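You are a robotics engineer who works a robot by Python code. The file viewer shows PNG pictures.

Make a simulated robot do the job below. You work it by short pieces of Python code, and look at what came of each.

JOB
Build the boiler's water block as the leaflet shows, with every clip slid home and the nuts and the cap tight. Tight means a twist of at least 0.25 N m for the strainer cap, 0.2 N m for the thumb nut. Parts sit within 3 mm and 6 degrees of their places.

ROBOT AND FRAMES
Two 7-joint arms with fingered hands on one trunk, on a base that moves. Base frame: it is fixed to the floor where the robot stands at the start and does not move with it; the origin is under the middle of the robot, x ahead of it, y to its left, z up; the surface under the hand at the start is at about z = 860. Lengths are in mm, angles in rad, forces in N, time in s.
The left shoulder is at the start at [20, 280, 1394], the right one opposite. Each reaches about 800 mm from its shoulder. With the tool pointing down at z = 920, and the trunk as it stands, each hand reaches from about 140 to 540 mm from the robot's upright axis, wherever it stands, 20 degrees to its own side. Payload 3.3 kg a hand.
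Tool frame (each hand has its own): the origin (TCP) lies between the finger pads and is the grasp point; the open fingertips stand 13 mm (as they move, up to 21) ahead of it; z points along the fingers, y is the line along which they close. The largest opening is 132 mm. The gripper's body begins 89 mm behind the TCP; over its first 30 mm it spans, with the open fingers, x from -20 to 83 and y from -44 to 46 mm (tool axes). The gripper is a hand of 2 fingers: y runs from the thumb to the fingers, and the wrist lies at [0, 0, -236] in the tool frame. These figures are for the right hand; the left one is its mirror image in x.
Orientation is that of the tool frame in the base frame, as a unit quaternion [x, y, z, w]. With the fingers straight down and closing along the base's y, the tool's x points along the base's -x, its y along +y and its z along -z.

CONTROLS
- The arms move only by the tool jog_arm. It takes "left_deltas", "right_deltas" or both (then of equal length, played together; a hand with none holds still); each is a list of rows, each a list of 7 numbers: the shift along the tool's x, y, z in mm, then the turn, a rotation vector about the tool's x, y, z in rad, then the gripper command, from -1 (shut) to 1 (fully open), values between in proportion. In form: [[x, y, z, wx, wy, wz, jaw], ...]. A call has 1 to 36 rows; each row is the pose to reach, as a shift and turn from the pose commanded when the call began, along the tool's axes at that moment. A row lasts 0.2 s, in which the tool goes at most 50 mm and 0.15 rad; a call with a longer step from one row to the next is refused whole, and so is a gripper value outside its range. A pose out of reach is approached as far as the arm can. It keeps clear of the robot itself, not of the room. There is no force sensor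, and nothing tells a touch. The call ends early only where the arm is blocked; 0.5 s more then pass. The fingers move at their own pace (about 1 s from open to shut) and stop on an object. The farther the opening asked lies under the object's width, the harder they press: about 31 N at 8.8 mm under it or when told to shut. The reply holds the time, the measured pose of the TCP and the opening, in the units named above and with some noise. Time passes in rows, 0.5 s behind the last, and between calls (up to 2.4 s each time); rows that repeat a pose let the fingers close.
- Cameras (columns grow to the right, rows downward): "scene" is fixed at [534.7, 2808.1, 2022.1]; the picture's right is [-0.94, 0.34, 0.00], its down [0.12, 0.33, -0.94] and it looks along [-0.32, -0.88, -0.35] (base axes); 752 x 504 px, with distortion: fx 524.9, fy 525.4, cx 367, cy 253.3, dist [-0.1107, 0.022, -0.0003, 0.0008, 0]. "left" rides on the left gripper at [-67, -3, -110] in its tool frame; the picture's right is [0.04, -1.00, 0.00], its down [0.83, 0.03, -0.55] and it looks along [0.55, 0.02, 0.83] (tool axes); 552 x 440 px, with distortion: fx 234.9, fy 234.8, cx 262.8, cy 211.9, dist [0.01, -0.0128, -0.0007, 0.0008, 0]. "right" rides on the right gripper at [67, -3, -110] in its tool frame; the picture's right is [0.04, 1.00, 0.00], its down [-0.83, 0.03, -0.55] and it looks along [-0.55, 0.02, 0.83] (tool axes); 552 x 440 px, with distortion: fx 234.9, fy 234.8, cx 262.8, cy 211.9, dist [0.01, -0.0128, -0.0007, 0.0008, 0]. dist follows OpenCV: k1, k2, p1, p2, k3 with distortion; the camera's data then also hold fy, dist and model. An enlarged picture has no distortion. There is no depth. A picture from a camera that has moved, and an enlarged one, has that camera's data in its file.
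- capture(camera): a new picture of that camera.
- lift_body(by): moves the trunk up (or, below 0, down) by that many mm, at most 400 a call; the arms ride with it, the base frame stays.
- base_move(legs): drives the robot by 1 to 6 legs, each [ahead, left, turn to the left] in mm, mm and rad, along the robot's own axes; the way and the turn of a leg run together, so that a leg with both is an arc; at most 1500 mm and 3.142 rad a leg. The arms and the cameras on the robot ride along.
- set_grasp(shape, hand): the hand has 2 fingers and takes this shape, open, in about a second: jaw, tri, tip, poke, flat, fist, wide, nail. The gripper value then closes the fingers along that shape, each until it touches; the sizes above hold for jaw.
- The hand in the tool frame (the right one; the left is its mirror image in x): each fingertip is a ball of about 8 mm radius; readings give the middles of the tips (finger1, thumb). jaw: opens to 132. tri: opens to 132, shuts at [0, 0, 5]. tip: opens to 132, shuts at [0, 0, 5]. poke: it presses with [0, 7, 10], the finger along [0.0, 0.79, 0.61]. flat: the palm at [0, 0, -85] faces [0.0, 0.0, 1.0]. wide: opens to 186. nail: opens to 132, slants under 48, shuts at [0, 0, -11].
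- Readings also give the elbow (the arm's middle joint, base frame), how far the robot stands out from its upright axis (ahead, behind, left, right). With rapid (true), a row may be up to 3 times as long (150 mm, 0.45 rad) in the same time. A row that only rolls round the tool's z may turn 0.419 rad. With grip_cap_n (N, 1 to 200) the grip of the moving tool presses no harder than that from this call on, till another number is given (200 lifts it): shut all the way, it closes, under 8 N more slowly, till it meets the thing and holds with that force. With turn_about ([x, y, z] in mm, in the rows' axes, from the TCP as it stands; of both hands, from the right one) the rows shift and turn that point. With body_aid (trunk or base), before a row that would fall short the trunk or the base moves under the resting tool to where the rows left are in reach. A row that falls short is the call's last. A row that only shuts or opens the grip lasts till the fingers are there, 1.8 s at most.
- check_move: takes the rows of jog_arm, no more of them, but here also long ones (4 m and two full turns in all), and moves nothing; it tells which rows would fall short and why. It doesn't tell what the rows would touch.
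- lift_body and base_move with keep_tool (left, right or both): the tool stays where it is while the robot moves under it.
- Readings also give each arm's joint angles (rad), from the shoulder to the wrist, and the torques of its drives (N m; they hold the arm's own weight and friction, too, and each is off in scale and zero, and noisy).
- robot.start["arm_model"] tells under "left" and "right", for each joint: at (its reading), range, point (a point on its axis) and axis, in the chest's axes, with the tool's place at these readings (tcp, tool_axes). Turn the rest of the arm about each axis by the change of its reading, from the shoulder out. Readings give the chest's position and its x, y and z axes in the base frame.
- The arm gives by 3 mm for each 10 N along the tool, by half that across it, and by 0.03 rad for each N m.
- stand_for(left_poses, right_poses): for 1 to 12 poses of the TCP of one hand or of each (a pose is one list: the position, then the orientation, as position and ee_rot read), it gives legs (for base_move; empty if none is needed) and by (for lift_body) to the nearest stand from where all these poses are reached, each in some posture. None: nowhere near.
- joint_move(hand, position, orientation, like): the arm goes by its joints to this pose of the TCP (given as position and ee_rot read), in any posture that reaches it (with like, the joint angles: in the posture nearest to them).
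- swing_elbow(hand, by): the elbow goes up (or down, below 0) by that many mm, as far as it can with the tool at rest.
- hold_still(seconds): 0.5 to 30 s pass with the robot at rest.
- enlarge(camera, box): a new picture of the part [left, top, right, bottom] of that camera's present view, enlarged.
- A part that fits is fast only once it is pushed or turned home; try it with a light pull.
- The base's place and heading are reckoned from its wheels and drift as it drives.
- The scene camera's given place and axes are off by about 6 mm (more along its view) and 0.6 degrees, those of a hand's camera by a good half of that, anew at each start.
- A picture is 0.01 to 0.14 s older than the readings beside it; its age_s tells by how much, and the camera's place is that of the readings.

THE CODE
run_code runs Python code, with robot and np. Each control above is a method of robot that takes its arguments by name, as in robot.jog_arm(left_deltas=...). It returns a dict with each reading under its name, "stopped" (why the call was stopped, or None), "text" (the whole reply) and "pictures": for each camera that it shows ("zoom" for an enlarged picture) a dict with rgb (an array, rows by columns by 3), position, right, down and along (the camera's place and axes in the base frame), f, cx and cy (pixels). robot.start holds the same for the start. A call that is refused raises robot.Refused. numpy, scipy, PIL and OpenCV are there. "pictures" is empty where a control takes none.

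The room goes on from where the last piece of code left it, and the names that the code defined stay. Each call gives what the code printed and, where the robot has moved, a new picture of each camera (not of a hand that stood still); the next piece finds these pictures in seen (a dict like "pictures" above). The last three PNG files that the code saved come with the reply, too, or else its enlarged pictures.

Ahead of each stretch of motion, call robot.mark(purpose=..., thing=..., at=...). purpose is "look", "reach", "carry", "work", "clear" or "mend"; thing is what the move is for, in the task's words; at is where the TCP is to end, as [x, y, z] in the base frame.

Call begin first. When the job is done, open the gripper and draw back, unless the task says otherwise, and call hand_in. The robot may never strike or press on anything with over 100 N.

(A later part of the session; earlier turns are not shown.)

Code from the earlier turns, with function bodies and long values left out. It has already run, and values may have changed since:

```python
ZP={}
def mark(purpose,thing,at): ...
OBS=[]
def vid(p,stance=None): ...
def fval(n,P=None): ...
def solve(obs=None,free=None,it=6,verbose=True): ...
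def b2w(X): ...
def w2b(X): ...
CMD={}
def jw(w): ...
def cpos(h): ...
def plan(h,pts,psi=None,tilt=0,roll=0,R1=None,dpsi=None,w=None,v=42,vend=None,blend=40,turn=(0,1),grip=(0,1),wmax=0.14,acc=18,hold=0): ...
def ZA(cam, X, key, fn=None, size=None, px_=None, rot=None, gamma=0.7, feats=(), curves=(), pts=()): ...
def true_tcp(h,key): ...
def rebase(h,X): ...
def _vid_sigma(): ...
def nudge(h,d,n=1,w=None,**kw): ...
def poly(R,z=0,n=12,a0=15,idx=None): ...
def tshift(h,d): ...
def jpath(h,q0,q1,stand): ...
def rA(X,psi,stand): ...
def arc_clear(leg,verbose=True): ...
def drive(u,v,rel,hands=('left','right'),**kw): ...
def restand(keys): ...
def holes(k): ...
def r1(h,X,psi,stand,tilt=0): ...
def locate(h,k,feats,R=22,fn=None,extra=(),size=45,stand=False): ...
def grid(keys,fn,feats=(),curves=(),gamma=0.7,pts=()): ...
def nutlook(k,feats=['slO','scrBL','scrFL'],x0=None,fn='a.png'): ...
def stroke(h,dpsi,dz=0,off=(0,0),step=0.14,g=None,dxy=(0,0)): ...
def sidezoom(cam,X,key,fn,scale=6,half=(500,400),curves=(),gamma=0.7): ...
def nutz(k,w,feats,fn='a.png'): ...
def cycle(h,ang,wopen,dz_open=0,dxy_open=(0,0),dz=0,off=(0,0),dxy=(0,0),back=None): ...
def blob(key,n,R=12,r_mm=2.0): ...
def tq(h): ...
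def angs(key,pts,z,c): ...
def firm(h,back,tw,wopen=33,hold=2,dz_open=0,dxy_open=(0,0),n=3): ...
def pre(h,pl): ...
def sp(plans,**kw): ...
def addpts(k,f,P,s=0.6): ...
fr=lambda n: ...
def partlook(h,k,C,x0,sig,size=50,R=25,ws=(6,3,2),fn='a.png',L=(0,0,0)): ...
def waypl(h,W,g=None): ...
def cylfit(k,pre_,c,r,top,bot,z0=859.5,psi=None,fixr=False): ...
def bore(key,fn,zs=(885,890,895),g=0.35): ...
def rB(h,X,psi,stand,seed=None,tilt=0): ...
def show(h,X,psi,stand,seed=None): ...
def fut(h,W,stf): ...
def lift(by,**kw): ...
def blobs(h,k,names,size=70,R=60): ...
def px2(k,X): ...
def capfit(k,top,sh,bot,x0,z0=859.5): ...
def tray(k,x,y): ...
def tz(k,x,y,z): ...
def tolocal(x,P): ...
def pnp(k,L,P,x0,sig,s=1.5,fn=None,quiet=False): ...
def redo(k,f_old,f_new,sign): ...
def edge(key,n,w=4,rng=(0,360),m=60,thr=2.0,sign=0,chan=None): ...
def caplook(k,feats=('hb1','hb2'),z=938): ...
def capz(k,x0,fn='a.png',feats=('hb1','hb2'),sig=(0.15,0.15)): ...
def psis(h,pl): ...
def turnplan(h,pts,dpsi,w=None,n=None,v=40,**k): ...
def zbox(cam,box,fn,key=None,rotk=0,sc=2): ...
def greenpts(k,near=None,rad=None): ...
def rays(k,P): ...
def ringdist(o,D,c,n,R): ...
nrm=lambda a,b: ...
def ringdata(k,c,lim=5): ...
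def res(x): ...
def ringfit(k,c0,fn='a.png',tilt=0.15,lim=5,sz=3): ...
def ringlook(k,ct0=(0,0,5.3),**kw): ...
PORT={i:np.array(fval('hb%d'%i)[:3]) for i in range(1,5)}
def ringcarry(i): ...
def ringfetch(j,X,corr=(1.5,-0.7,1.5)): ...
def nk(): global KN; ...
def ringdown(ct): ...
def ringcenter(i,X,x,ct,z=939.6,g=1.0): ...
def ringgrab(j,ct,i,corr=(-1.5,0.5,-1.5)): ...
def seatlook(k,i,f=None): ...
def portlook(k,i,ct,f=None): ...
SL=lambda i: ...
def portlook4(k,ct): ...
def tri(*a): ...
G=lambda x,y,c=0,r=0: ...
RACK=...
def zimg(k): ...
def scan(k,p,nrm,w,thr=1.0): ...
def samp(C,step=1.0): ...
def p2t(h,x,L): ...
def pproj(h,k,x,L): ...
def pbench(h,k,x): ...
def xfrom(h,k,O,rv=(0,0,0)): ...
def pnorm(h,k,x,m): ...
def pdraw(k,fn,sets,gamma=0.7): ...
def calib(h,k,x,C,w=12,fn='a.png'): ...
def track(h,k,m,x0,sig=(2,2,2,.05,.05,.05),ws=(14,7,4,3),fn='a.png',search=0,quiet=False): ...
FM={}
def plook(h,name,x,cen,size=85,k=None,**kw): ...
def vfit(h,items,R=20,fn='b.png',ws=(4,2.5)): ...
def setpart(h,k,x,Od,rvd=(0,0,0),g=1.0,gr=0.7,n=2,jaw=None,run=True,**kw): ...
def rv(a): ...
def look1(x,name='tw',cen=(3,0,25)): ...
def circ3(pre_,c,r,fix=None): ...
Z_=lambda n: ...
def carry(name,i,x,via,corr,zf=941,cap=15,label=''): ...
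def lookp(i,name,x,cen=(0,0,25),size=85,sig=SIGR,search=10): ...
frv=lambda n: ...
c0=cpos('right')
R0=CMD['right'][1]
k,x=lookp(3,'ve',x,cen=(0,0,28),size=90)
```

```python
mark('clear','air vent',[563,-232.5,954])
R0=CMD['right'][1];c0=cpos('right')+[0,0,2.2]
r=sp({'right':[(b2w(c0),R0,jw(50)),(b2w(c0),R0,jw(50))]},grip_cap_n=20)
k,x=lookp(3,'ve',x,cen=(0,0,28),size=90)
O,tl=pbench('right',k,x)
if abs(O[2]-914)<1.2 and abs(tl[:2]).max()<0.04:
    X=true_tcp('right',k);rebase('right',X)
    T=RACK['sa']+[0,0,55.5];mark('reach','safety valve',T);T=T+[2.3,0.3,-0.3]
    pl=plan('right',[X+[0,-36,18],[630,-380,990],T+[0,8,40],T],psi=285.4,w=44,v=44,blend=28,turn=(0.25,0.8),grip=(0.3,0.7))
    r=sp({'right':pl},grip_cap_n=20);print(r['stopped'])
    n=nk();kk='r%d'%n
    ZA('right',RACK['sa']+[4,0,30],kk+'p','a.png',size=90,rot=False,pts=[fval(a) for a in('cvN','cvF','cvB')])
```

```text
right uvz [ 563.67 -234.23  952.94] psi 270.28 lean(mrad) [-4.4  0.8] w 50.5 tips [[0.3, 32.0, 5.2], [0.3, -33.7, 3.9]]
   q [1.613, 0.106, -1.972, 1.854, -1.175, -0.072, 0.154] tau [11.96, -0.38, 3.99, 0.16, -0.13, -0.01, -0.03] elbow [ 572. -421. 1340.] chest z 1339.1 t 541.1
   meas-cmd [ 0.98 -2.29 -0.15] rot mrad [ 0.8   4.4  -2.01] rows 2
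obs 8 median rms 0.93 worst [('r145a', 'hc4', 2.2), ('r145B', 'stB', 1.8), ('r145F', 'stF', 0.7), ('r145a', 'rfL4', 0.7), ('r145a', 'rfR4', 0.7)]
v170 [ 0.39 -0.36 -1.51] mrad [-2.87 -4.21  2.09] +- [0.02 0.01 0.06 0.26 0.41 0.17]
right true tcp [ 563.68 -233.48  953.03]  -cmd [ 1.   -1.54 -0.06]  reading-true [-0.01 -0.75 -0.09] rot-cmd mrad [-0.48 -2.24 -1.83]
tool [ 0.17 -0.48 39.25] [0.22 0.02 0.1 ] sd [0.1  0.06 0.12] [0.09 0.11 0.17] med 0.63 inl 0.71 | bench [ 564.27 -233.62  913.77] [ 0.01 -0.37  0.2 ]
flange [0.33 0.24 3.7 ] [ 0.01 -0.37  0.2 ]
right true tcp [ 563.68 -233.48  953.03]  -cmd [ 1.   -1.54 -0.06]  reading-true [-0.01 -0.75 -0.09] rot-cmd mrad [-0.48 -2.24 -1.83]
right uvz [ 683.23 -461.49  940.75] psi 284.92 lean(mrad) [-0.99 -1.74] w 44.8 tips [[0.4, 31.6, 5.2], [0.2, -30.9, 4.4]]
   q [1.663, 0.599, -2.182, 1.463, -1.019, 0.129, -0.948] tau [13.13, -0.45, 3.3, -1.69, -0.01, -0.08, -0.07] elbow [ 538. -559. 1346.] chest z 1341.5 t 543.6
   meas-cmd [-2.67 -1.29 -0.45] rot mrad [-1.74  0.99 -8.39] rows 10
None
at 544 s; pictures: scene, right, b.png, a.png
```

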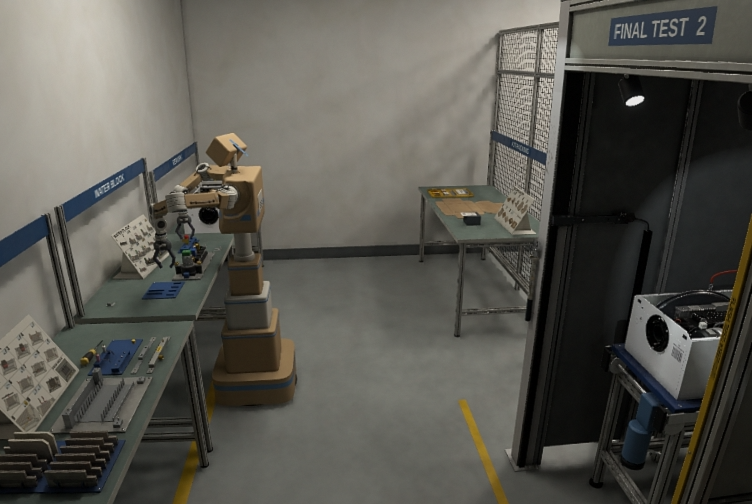

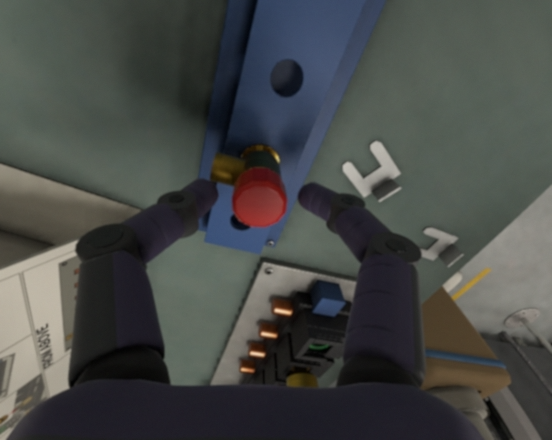

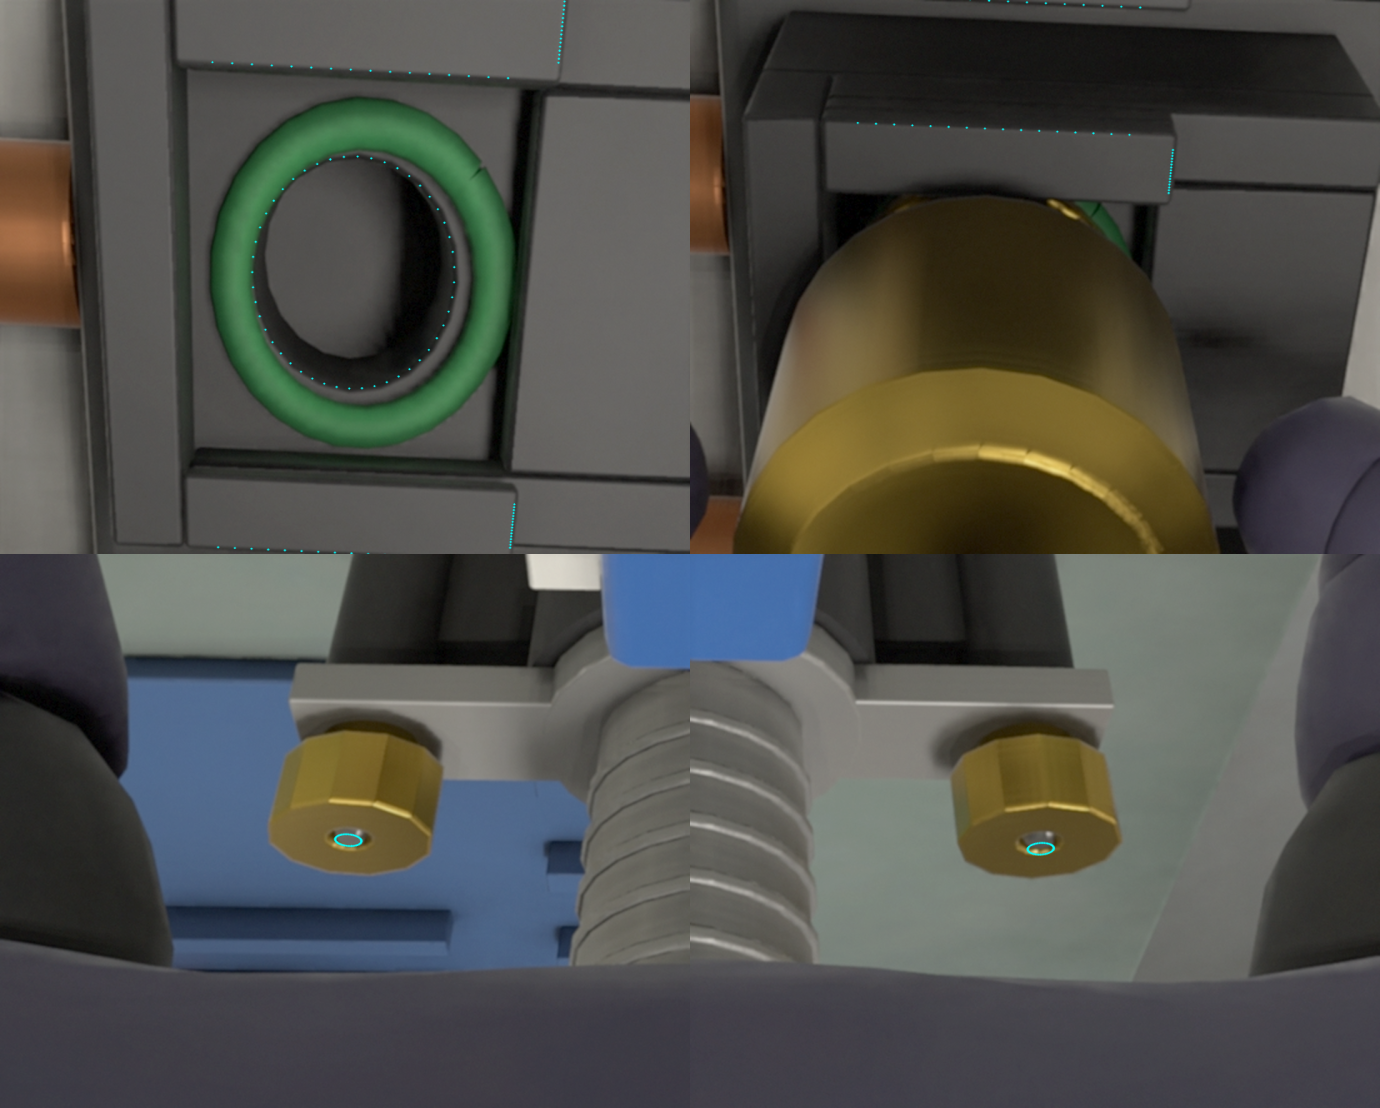

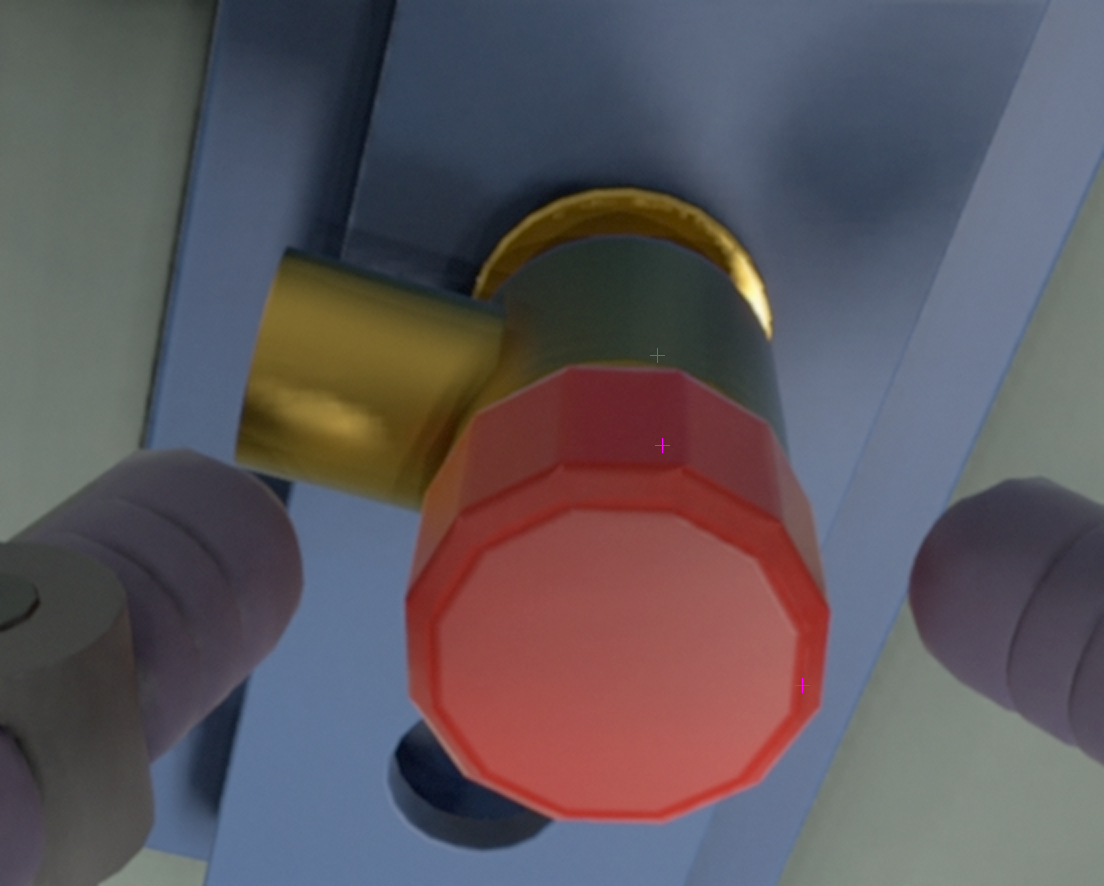

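```python
v=vid(ZP[kk+'p'])
addpts(kk+'p','cvN',[(683,465)],s=1);addpts(kk+'p','cvB',[(680,371)],s=1);addpts(kk+'p','cvF',[(821,707)],s=1);_vid_sigma()
solve([o for o in OBS if o['v']==v],lambda n:n.startswith(v+'_'),verbose=False)
X=locate('right',kk,['rackscr','scrBR'])
RACK['sa']=np.array([683.6,-460.65,886.]);xr=xfrom('right',kk+'p',RACK['sa']);print(xr[:3],np.degrees(xr[3:]))
Vx=lambda a,z,R=14.95:(R*np.cos(np.radians(a)),R*np.sin(np.radians(a)),z)
def side(a,z,R=14.95):
    p,q=np.array(Vx(a,z,R)),np.array(Vx(a+30,z,R));return ('l',p+(q-p)*0.12,p+(q-p)*0.88)
Csa=[('c',1.2,14.3,(205,350))]+[side(a,42.1) for a in(240,270,300)]+[side(a,57.6) for a in(30,60,90,120,150)]+[('l',(16,-8.6,22),(28,-8.6,22)),('l',(16,8.4,29),(25,8.4,29)),('c',14,13,(235,335))]
FM['sa']=calib('right',kk+'p',xr,Csa,w=12)
ZA('right',[585,-472,866],kk+'k2',size=70,rot=False);ZA('right',[478,-416,866],kk+'k1',size=70,rot=False);grid([kk+'k2',kk+'k1'],'b.png')
```

```text
obs 5 median rms 0.34 worst [('r146p', 'cvB', 1.4), ('r146p', 'cvF', 1.0), ('r146_rackscr', 'rackscr', 0.3), ('r146_scrBR', 'scrBR', 0.2), ('r146p', 'cvN', 0.1)]
v171 [ 1.38 -0.83 -1.12] mrad [ 0.54 -0.11  1.2 ] +- [0.08 0.27 0.48 1.32 1.71 1.19]
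right true tcp [ 684.56 -460.78  939.96]  -cmd [-1.34 -0.58 -1.24]  reading-true [-1.33 -0.71  0.78] rot-cmd mrad [ -0.74   1.21 -10.56]
[-0.34  0.86 53.96] [ 0.04  0.02 14.79]
0 c shift px -5.0 inl 0.86 str 18.7 | 1 l shift px 0.2 inl 1.0 str 9.5 | 2 l shift px 0.6 inl 1.0 str 7.8 | 3 l shift px 0.6 inl 1.0 str 8.8 | 4 l shift px 2.8 inl 0.8 str 20.0 | 5 l shift px 3.3 inl 1.0 str 21.9 | 6 l shift px -0.7 inl 1.0 str 16.2 | 7 l shift px 0.2 inl 1.0 str 14.1 | 8 l shift px -0.7 inl 1.0 str 13.3 | 9 l shift px -9.9 inl 0.25 str 3.5 | 10 l shift px -5.5 inl 1.0 str 8.7 |
at 544 s; pictures: a.png, b.png
```

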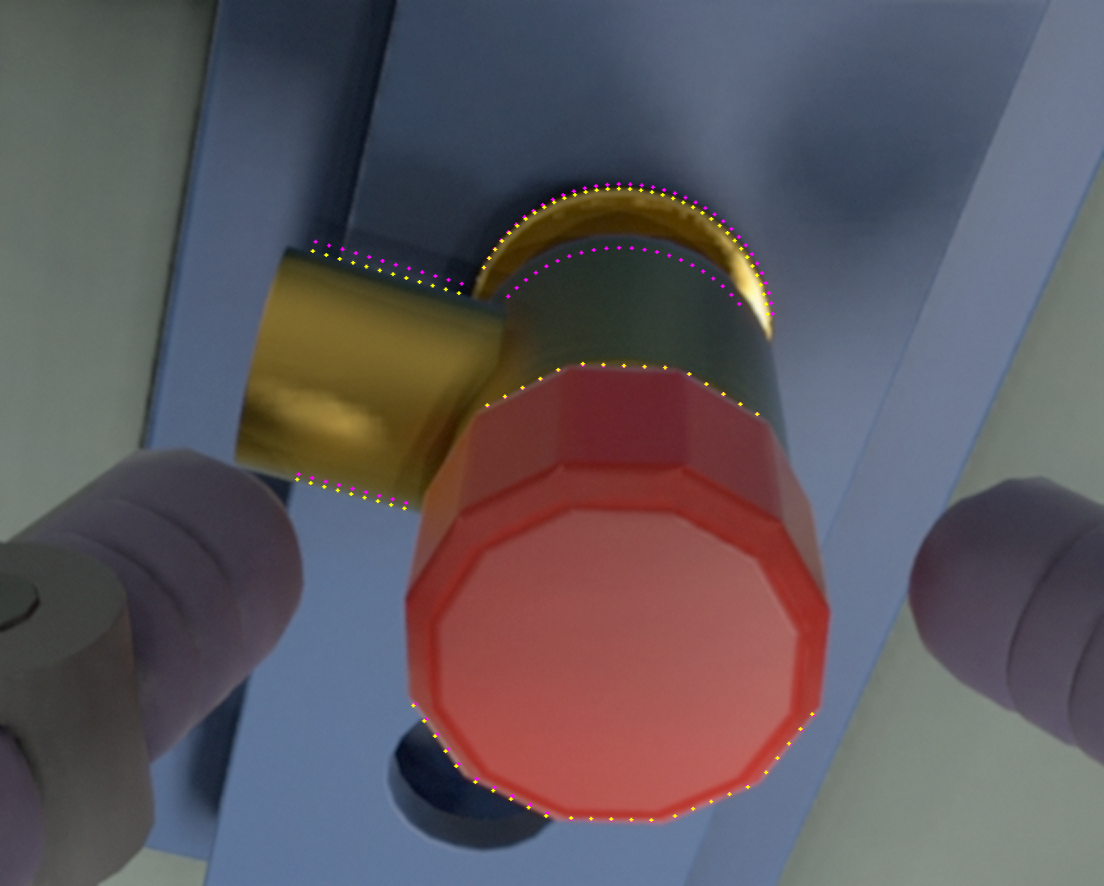

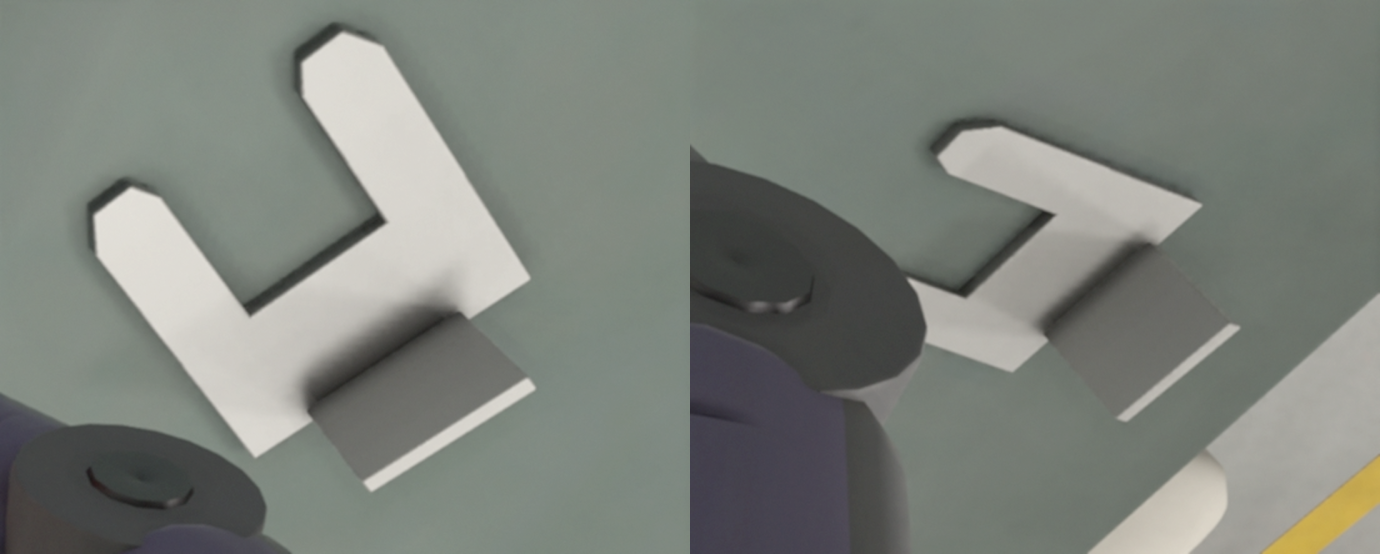

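```python
m=FM['sa'];g_=m['I']!=9;FM['sa']={a:m[a][g_] for a in m}
rebase('right',X);T=tshift('right',[xr[0],xr[1],-0.6]);R0=CMD['right'][1]
r=sp({'right':[(b2w(T),R0,-1)]},grip_cap_n=20)
SIG6=(2,2,2,.05,.05,.05)
k,x=plook('right','sa',np.r_[0,0,54.5,xr[3:]],(4,0,30),size=90,search=14,sig=SIG6)
```

```text
right uvz [ 682.99 -461.04  940.15] psi 284.84 lean(mrad) [-0.99 -1.74] w 24.9 tips [[0.8, 18.9, 5.2], [-0.5, -19.7, 3.5]]
   q [1.665, 0.597, -2.178, 1.47, -1.023, 0.124, -0.939] tau [14.45, -0.53, 3.77, -0.84, -0.15, 0.01, -0.03] elbow [ 538. -559. 1346.] chest z 1341.4 t 545.0
   meas-cmd [-0.65 -0.36 -0.42] rot mrad [-1.74  0.99 -9.82] rows 1
tool [ 0.1   0.88 53.91] [-0.96  0.2  14.68] sd [0.07 0.06 0.18] [0.1  0.1  0.82] med 0.28 inl 0.85 | bench [ 683.04 -459.63  888.23] [-0.36  0.91 -0.15]
at 545 s; pictures: scene, right, a.png
```

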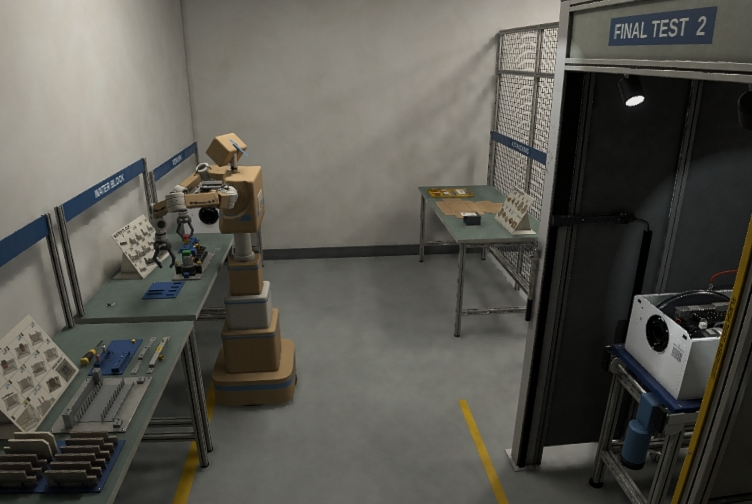

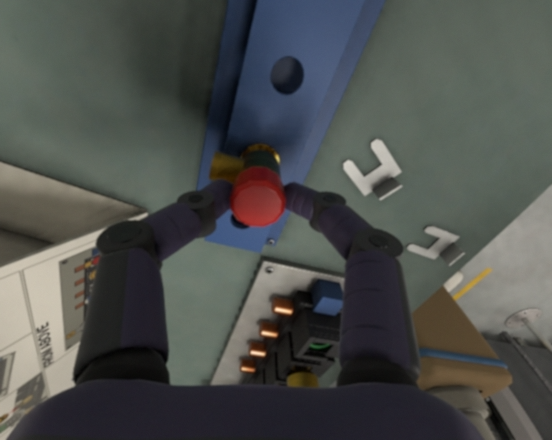

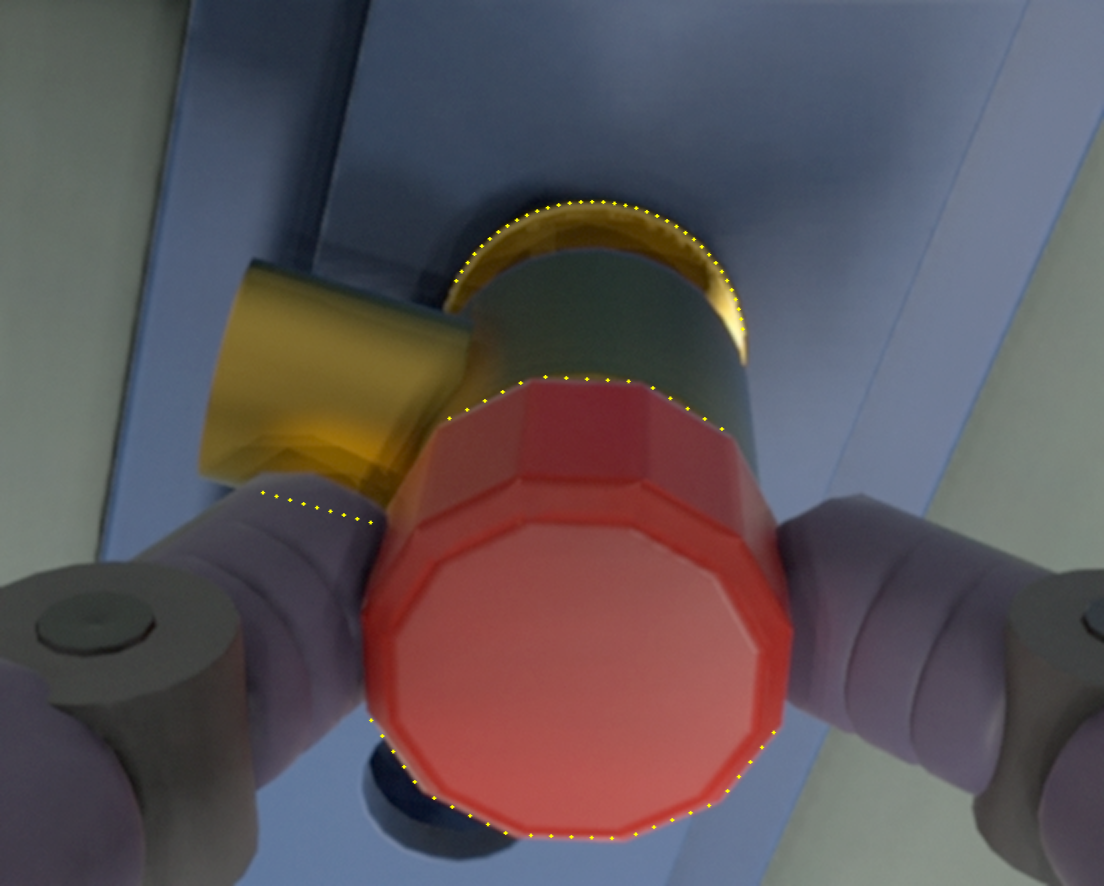

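```python
m=FM['sa'];g_=m['I']!=10;FM['sa']={a:m[a][g_] for a in m}
carry('sa',4,x,[[650,-425,955],[590,-335,960]],[-2.0,-0.3,-0.3],cap=20,label='safety valve')
def look4(x):
    kk='r%d'%nk();locate('right',kk,['scrFR','scrBR'])
    ZA('right',PORT[4]+[-5,-5,8],kk+'b',size=66,rot=False)
    X=vfit('right',[(kk+'b',['roR4','rfR4','rfL4'])],R=8,fn=None);grid([kk+'_scrFR',kk+'_scrBR',kk+'b'],'b.png',feats=['scrFR','scrBR']+SL(4))
    k,x=plook('right','sa',x,(4,0,28),size=90,k=kk+'p',search=10,sig=SIG6);O,tl=pbench('right',k,x);print('flange',(O-PORT[4]).round(2),np.degrees(tl).round(2));return k,x
k,x=look4(x)
```

```text
[[684.0, -461.0, 893.0], [683.0, -460.0, 915.0], [668.0, -444.0, 940.0], [648.0, -421.0, 954.0], [628.0, -393.0, 957.0], [609.0, -364.0, 958.0], [590.0, -336.0, 959.0], [570.0, -309.0, 957.0], [562.0, -292.0, 947.0], [562.0, -288.0, 941.0]]
right uvz [ 564.13 -287.91  996.38] psi 284.84 lean(mrad) [-0.99 -1.74] w 24.9 tips [[0.8, 18.9, 5.2], [-0.5, -19.7, 3.5]]
   q [1.754, 0.291, -1.979, 2.059, -1.178, -0.012, -0.094] tau [12.17, 1.12, 3.78, -0.09, -0.03, -0.07, -0.07] elbow [ 560. -470. 1381.] chest z 1339.6 t 548.1
   meas-cmd [ 1.39 -0.16  1.77] rot mrad [-1.74  0.99 -9.82] rows 10
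None
obs 2 median rms 0.53 worst [('r148_scrFR', 'scrFR', 0.5), ('r148_scrBR', 'scrBR', 0.3)]
v173 [ 0.09 -0.27 -1.44] mrad [ 0.09 -0.51  3.51] +- [0.28 0.25 0.28 1.92 1.9  0.94]
right true tcp [ 563.97 -287.43  994.94]  -cmd [1.23 0.33 0.33]  reading-true [ 0.16 -0.48  1.44] rot-cmd mrad [-1.59  0.28 -9.06]
obs 4 median rms 0.69 worst [('r148_scrFR', 'scrFR', 0.7), ('r148_scrBR', 'scrBR', 0.4), ('r148b', 'roR4', 0.4), ('r148b', 'rfR4', 0.1)]
v173 [ 0.15 -0.23 -1.42] mrad [-0.08 -0.26  3.02] +- [0.09 0.15 0.26 1.43 1.07 0.92]
right true tcp [ 564.01 -287.38  994.96]  -cmd [1.28 0.37 0.35]  reading-true [ 0.11 -0.53  1.42] rot-cmd mrad [-1.82  0.48 -9.55]
tool [-0.42  0.85 54.06] [-0.99 -0.17 15.24] sd [0.1  0.09 0.22] [0.12 0.15 1.02] med 0.62 inl 0.58 | bench [ 563.08 -287.23  940.9 ] [-0.    1.   -0.39]
flange [-0.86  0.49 30.83] [-0.    1.   -0.39]
at 548 s; pictures: scene, right, b.png, a.png
```

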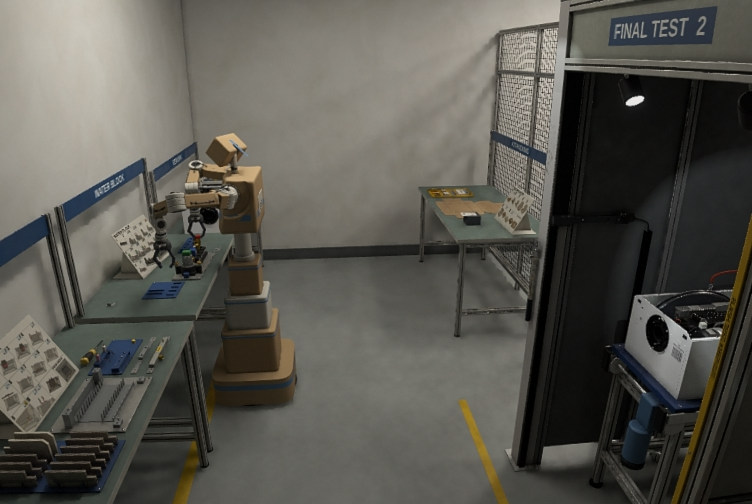

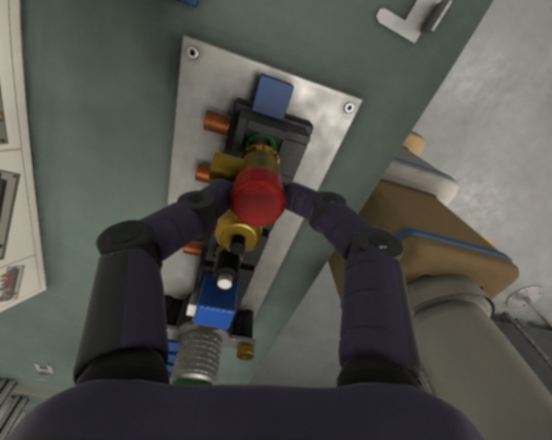

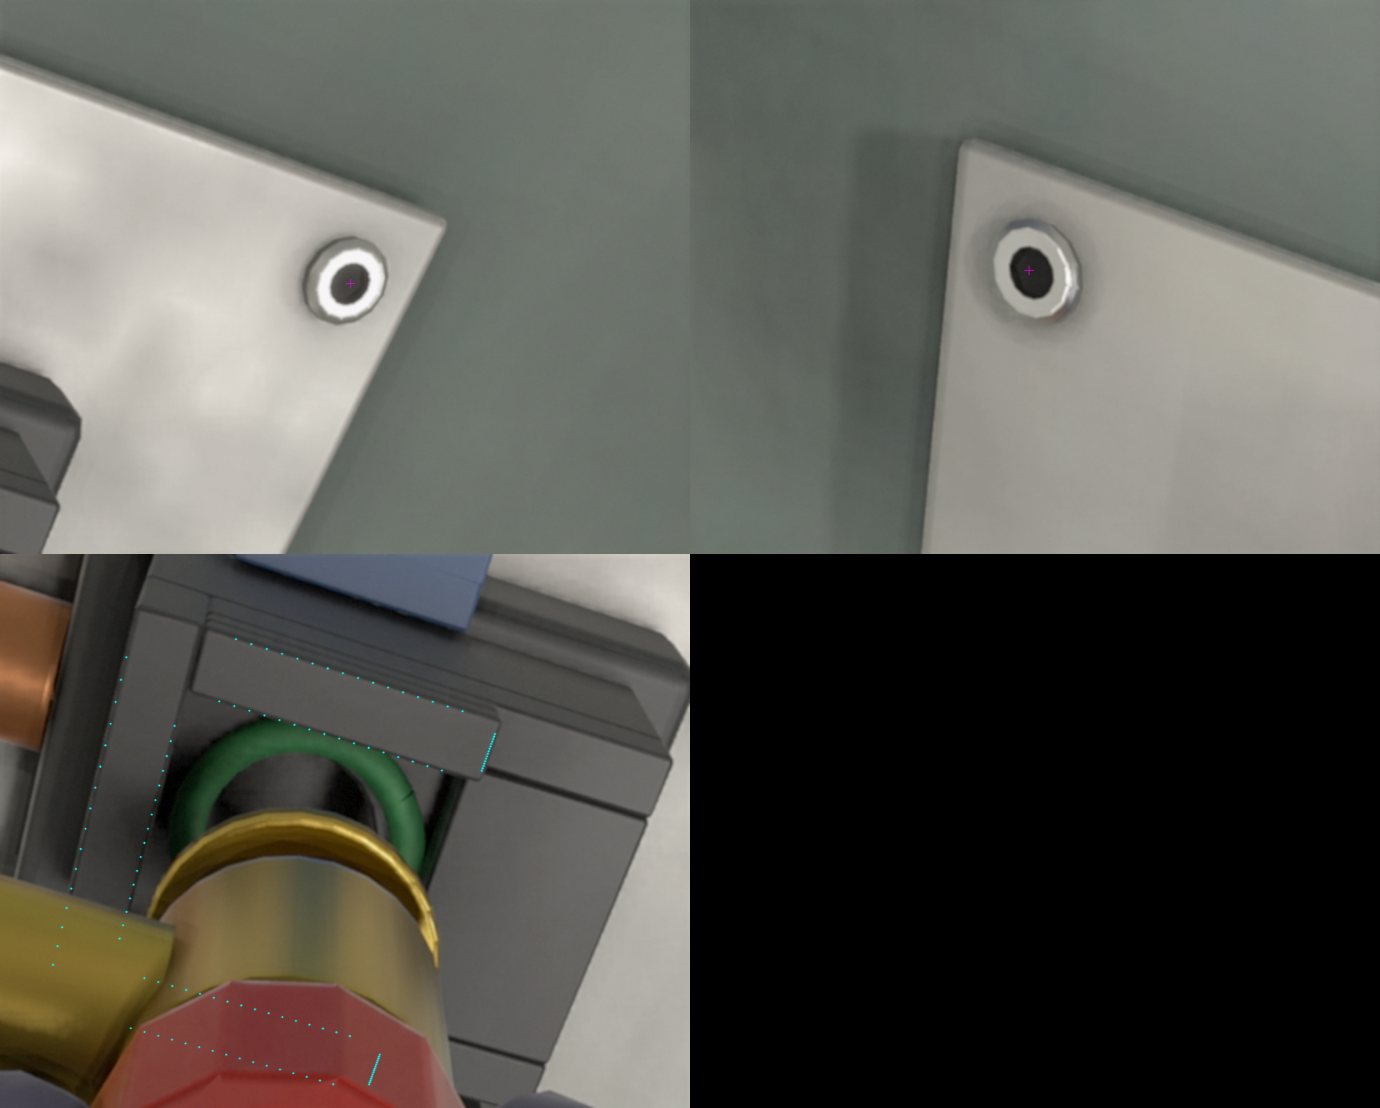

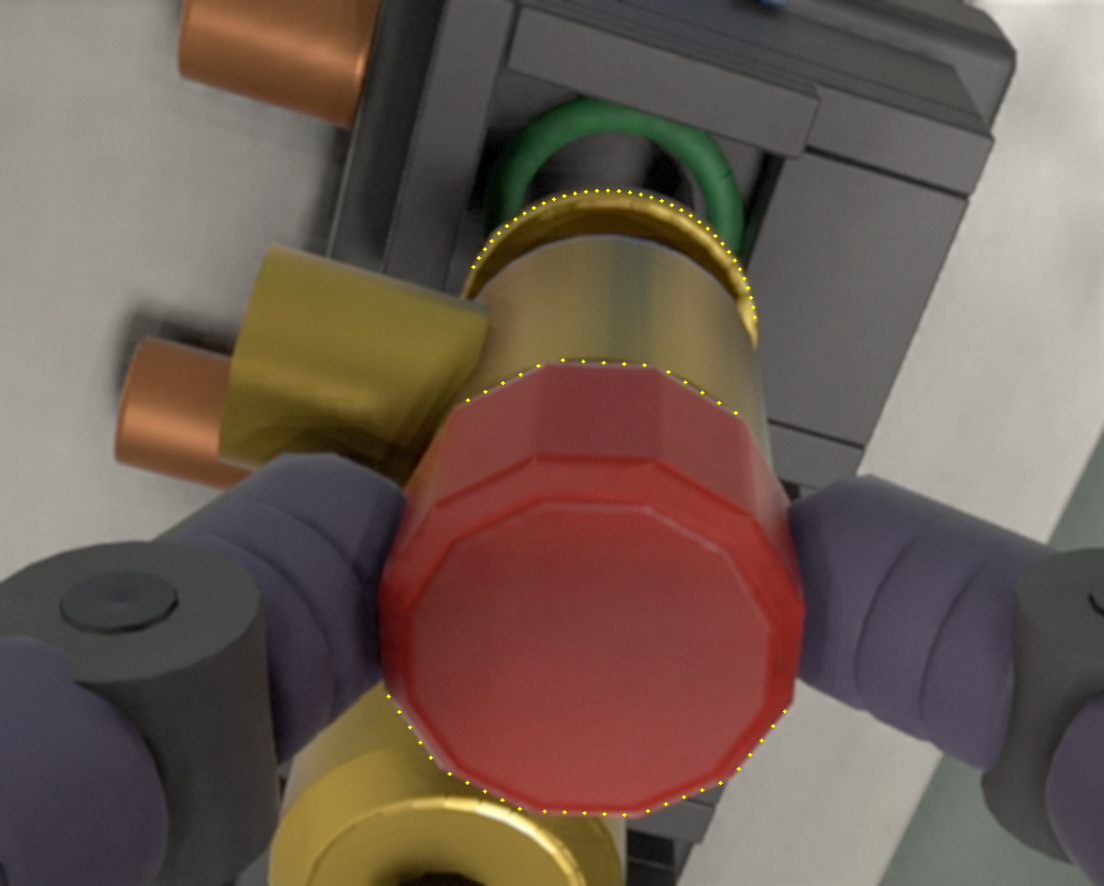

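```python
def setpart2(h,k,x,Od,zmid,rvd=(0,0,0),gr=0.7,n=4,**kw):
    pl=setpart(h,k,x,np.r_[Od[:2],zmid],rvd=rvd,gr=gr,n=1,run=False);p1,R1,g=pl[0];c1=w2b(p1)
    pl+=[(b2w(c1+[0,0,(Od[2]-zmid)*(i+1)/n]),R1,g) for i in range(n)]
    return sp({h:pl},**kw)
r=setpart2('right',k,x,np.r_[PORT[4][:2]+[0,-0.2],920],936,gr=0.7,n=4,grip_cap_n=20)
k,x=look4(x)
```

```text
move [ 0.21 -0.69 -4.89] turn deg [ 0.   -0.7   0.27]
right uvz [ 562.82 -287.64  975.08] psi 285.32 lean(mrad) [5.67 5.99] w 24.9 tips [[0.8, 18.9, 5.2], [-0.5, -19.7, 3.5]]
   q [1.702, 0.29, -2.009, 2.039, -1.154, -0.077, -0.127] tau [12.44, 0.28, 3.6, 0.08, -0.04, 0.01, -0.07] elbow [ 560. -471. 1366.] chest z 1339.6 t 549.4
   meas-cmd [-1.4   0.43  1.01] rot mrad [ 6.01  6.56 -6.09] rows 5
obs 2 median rms 0.18 worst [('r149_scrFR', 'scrFR', 0.2), ('r149_scrBR', 'scrBR', 0.1)]
v174 [ 0.59 -1.42  0.29] mrad [-0.87 -0.47  1.5 ] +- [0.25 0.22 0.24 1.94 1.92 0.86]
right true tcp [ 564.16 -288.51  975.6 ]  -cmd [-0.06 -0.43  1.53]  reading-true [-1.35  0.86 -0.52] rot-cmd mrad [ 4.85  5.28 -7.21]
obs 4 median rms 0.6 worst [('r149_scrFR', 'scrFR', 0.8), ('r149b', 'rfR4', 0.4), ('r149b', 'roR4', 0.3), ('r149_scrBR', 'scrBR', 0.2)]
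v174 [ 0.33 -1.24  0.43] mrad [-2.18 -2.27  1.09] +- [0.07 0.13 0.23 1.39 1.01 0.84]
right true tcp [ 563.87 -288.41  975.76]  -cmd [-0.35 -0.34  1.69]  reading-true [-1.05  0.77 -0.67] rot-cmd mrad [ 4.09  3.19 -7.63]
tool [-0.24  0.59 53.62] [-0.59 -0.26 14.29] sd [0.09 0.09 0.21] [0.12 0.12 0.87] med 0.57 inl 0.71 | bench [ 563.74 -288.05  922.14] [0.46 0.07 0.95]
flange [-0.2  -0.33 12.06] [0.46 0.07 0.95]
at 549 s; pictures: scene, right, b.png, a.png
```

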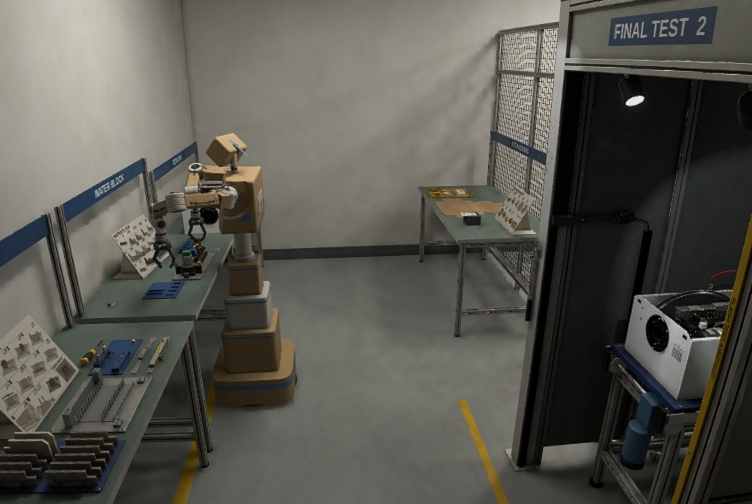

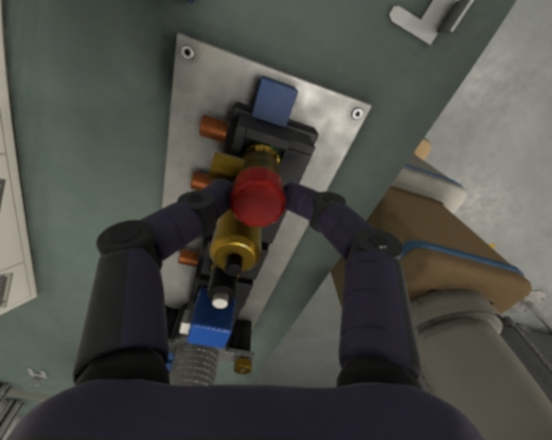

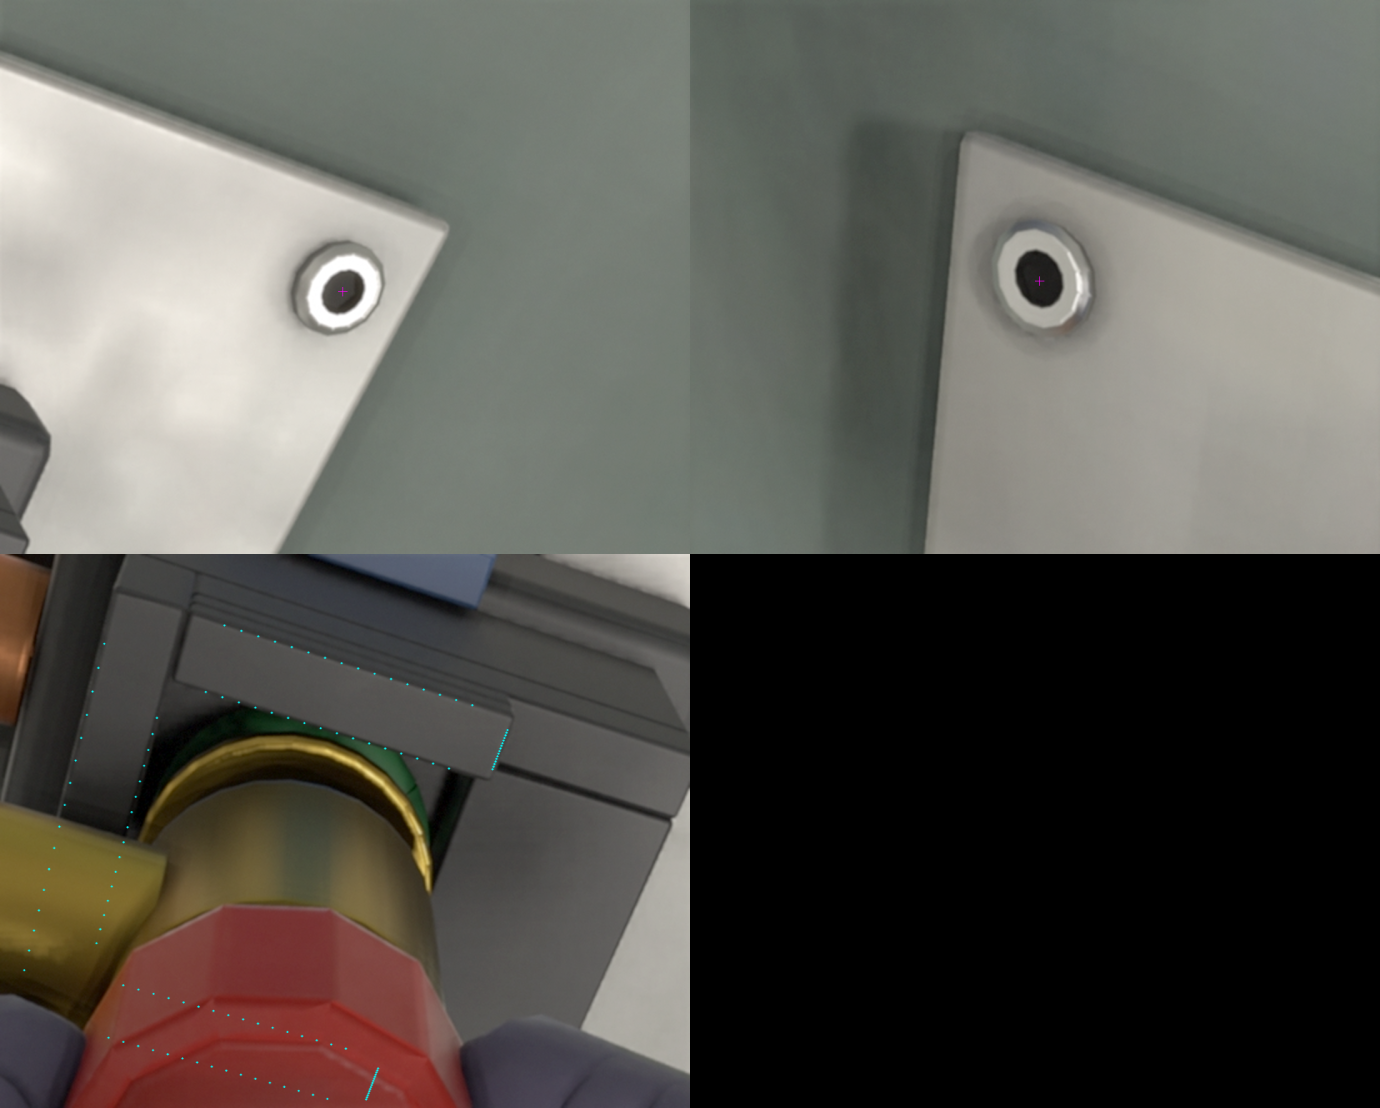

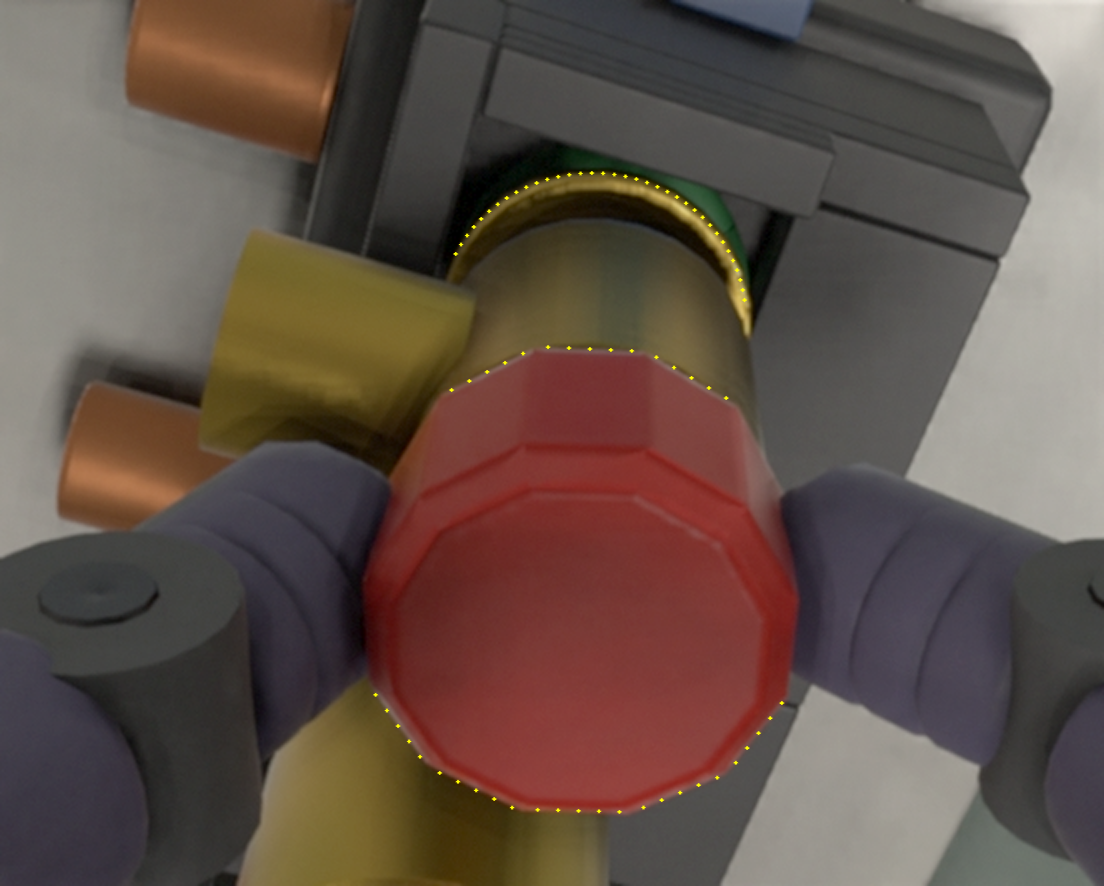

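```python
mark('work','press the safety valve home',[564,-288,967])
rebase('right',true_tcp('right',k));r=nudge('right',[0.1,0.5,-11.3],3,grip_cap_n=20)
k,x=look4(x)
```

```text
right true tcp [ 563.87 -288.41  975.76]  -cmd [-0.35 -0.34  1.69]  reading-true [-1.05  0.77 -0.67] rot-cmd mrad [ 4.09  3.19 -7.63]
right uvz [ 562.15 -287.1   967.08] psi 285.32 lean(mrad) [10.13  5.78] w 24.9 tips [[0.8, 18.9, 5.2], [0.1, -19.6, 4.0]]
   q [1.681, 0.284, -2.018, 2.023, -1.145, -0.096, -0.14] tau [9.76, -0.68, 2.08, -0.11, 0.36, 0.03, -0.09] elbow [ 568. -474. 1358.] chest z 1340.0 t 550.3
   meas-cmd [-1.82  0.81  2.63] rot mrad [ 5.8   2.09 -6.09] rows 3
obs 2 median rms 0.29 worst [('r150_scrFR', 'scrFR', 0.3), ('r150_scrBR', 'scrBR', 0.2)]
v175 [ 0.61 -0.8  -0.01] mrad [-0.47 -0.59  2.66] +- [0.24 0.2  0.23 1.94 1.93 0.84]
right true tcp [ 563.81 -287.82  967.46]  -cmd [-0.15  0.09  3.01]  reading-true [-1.67  0.71 -0.38] rot-cmd mrad [ 5.3   2.9  -5.71]
obs 4 median rms 0.58 worst [('r150_scrFR', 'scrFR', 0.6), ('r150b', 'roR4', 0.4), ('r150b', 'rfR4', 0.4), ('r150_scrBR', 'scrBR', 0.4)]
v175 [ 0.39 -0.73  0.09] mrad [-0.95 -2.23  2.23] +- [0.06 0.12 0.22 1.37 0.97 0.82]
right true tcp [ 563.59 -287.81  967.57]  -cmd [-0.38  0.1   3.11]  reading-true [-1.44  0.71 -0.49] rot-cmd mrad [ 5.29  1.18 -6.14]
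tool [ 0.15  0.42 52.88] [-0.19  0.11 13.98] sd [0.11 0.11 0.21] [0.14 0.15 0.87] med 0.54 inl 0.57 | bench [ 563.83 -287.73  914.69] [ 0.22 -0.49  1.34]
flange [-0.11 -0.01  4.62] [ 0.22 -0.49  1.34]
at 550 s; pictures: scene, right, b.png, a.png
```

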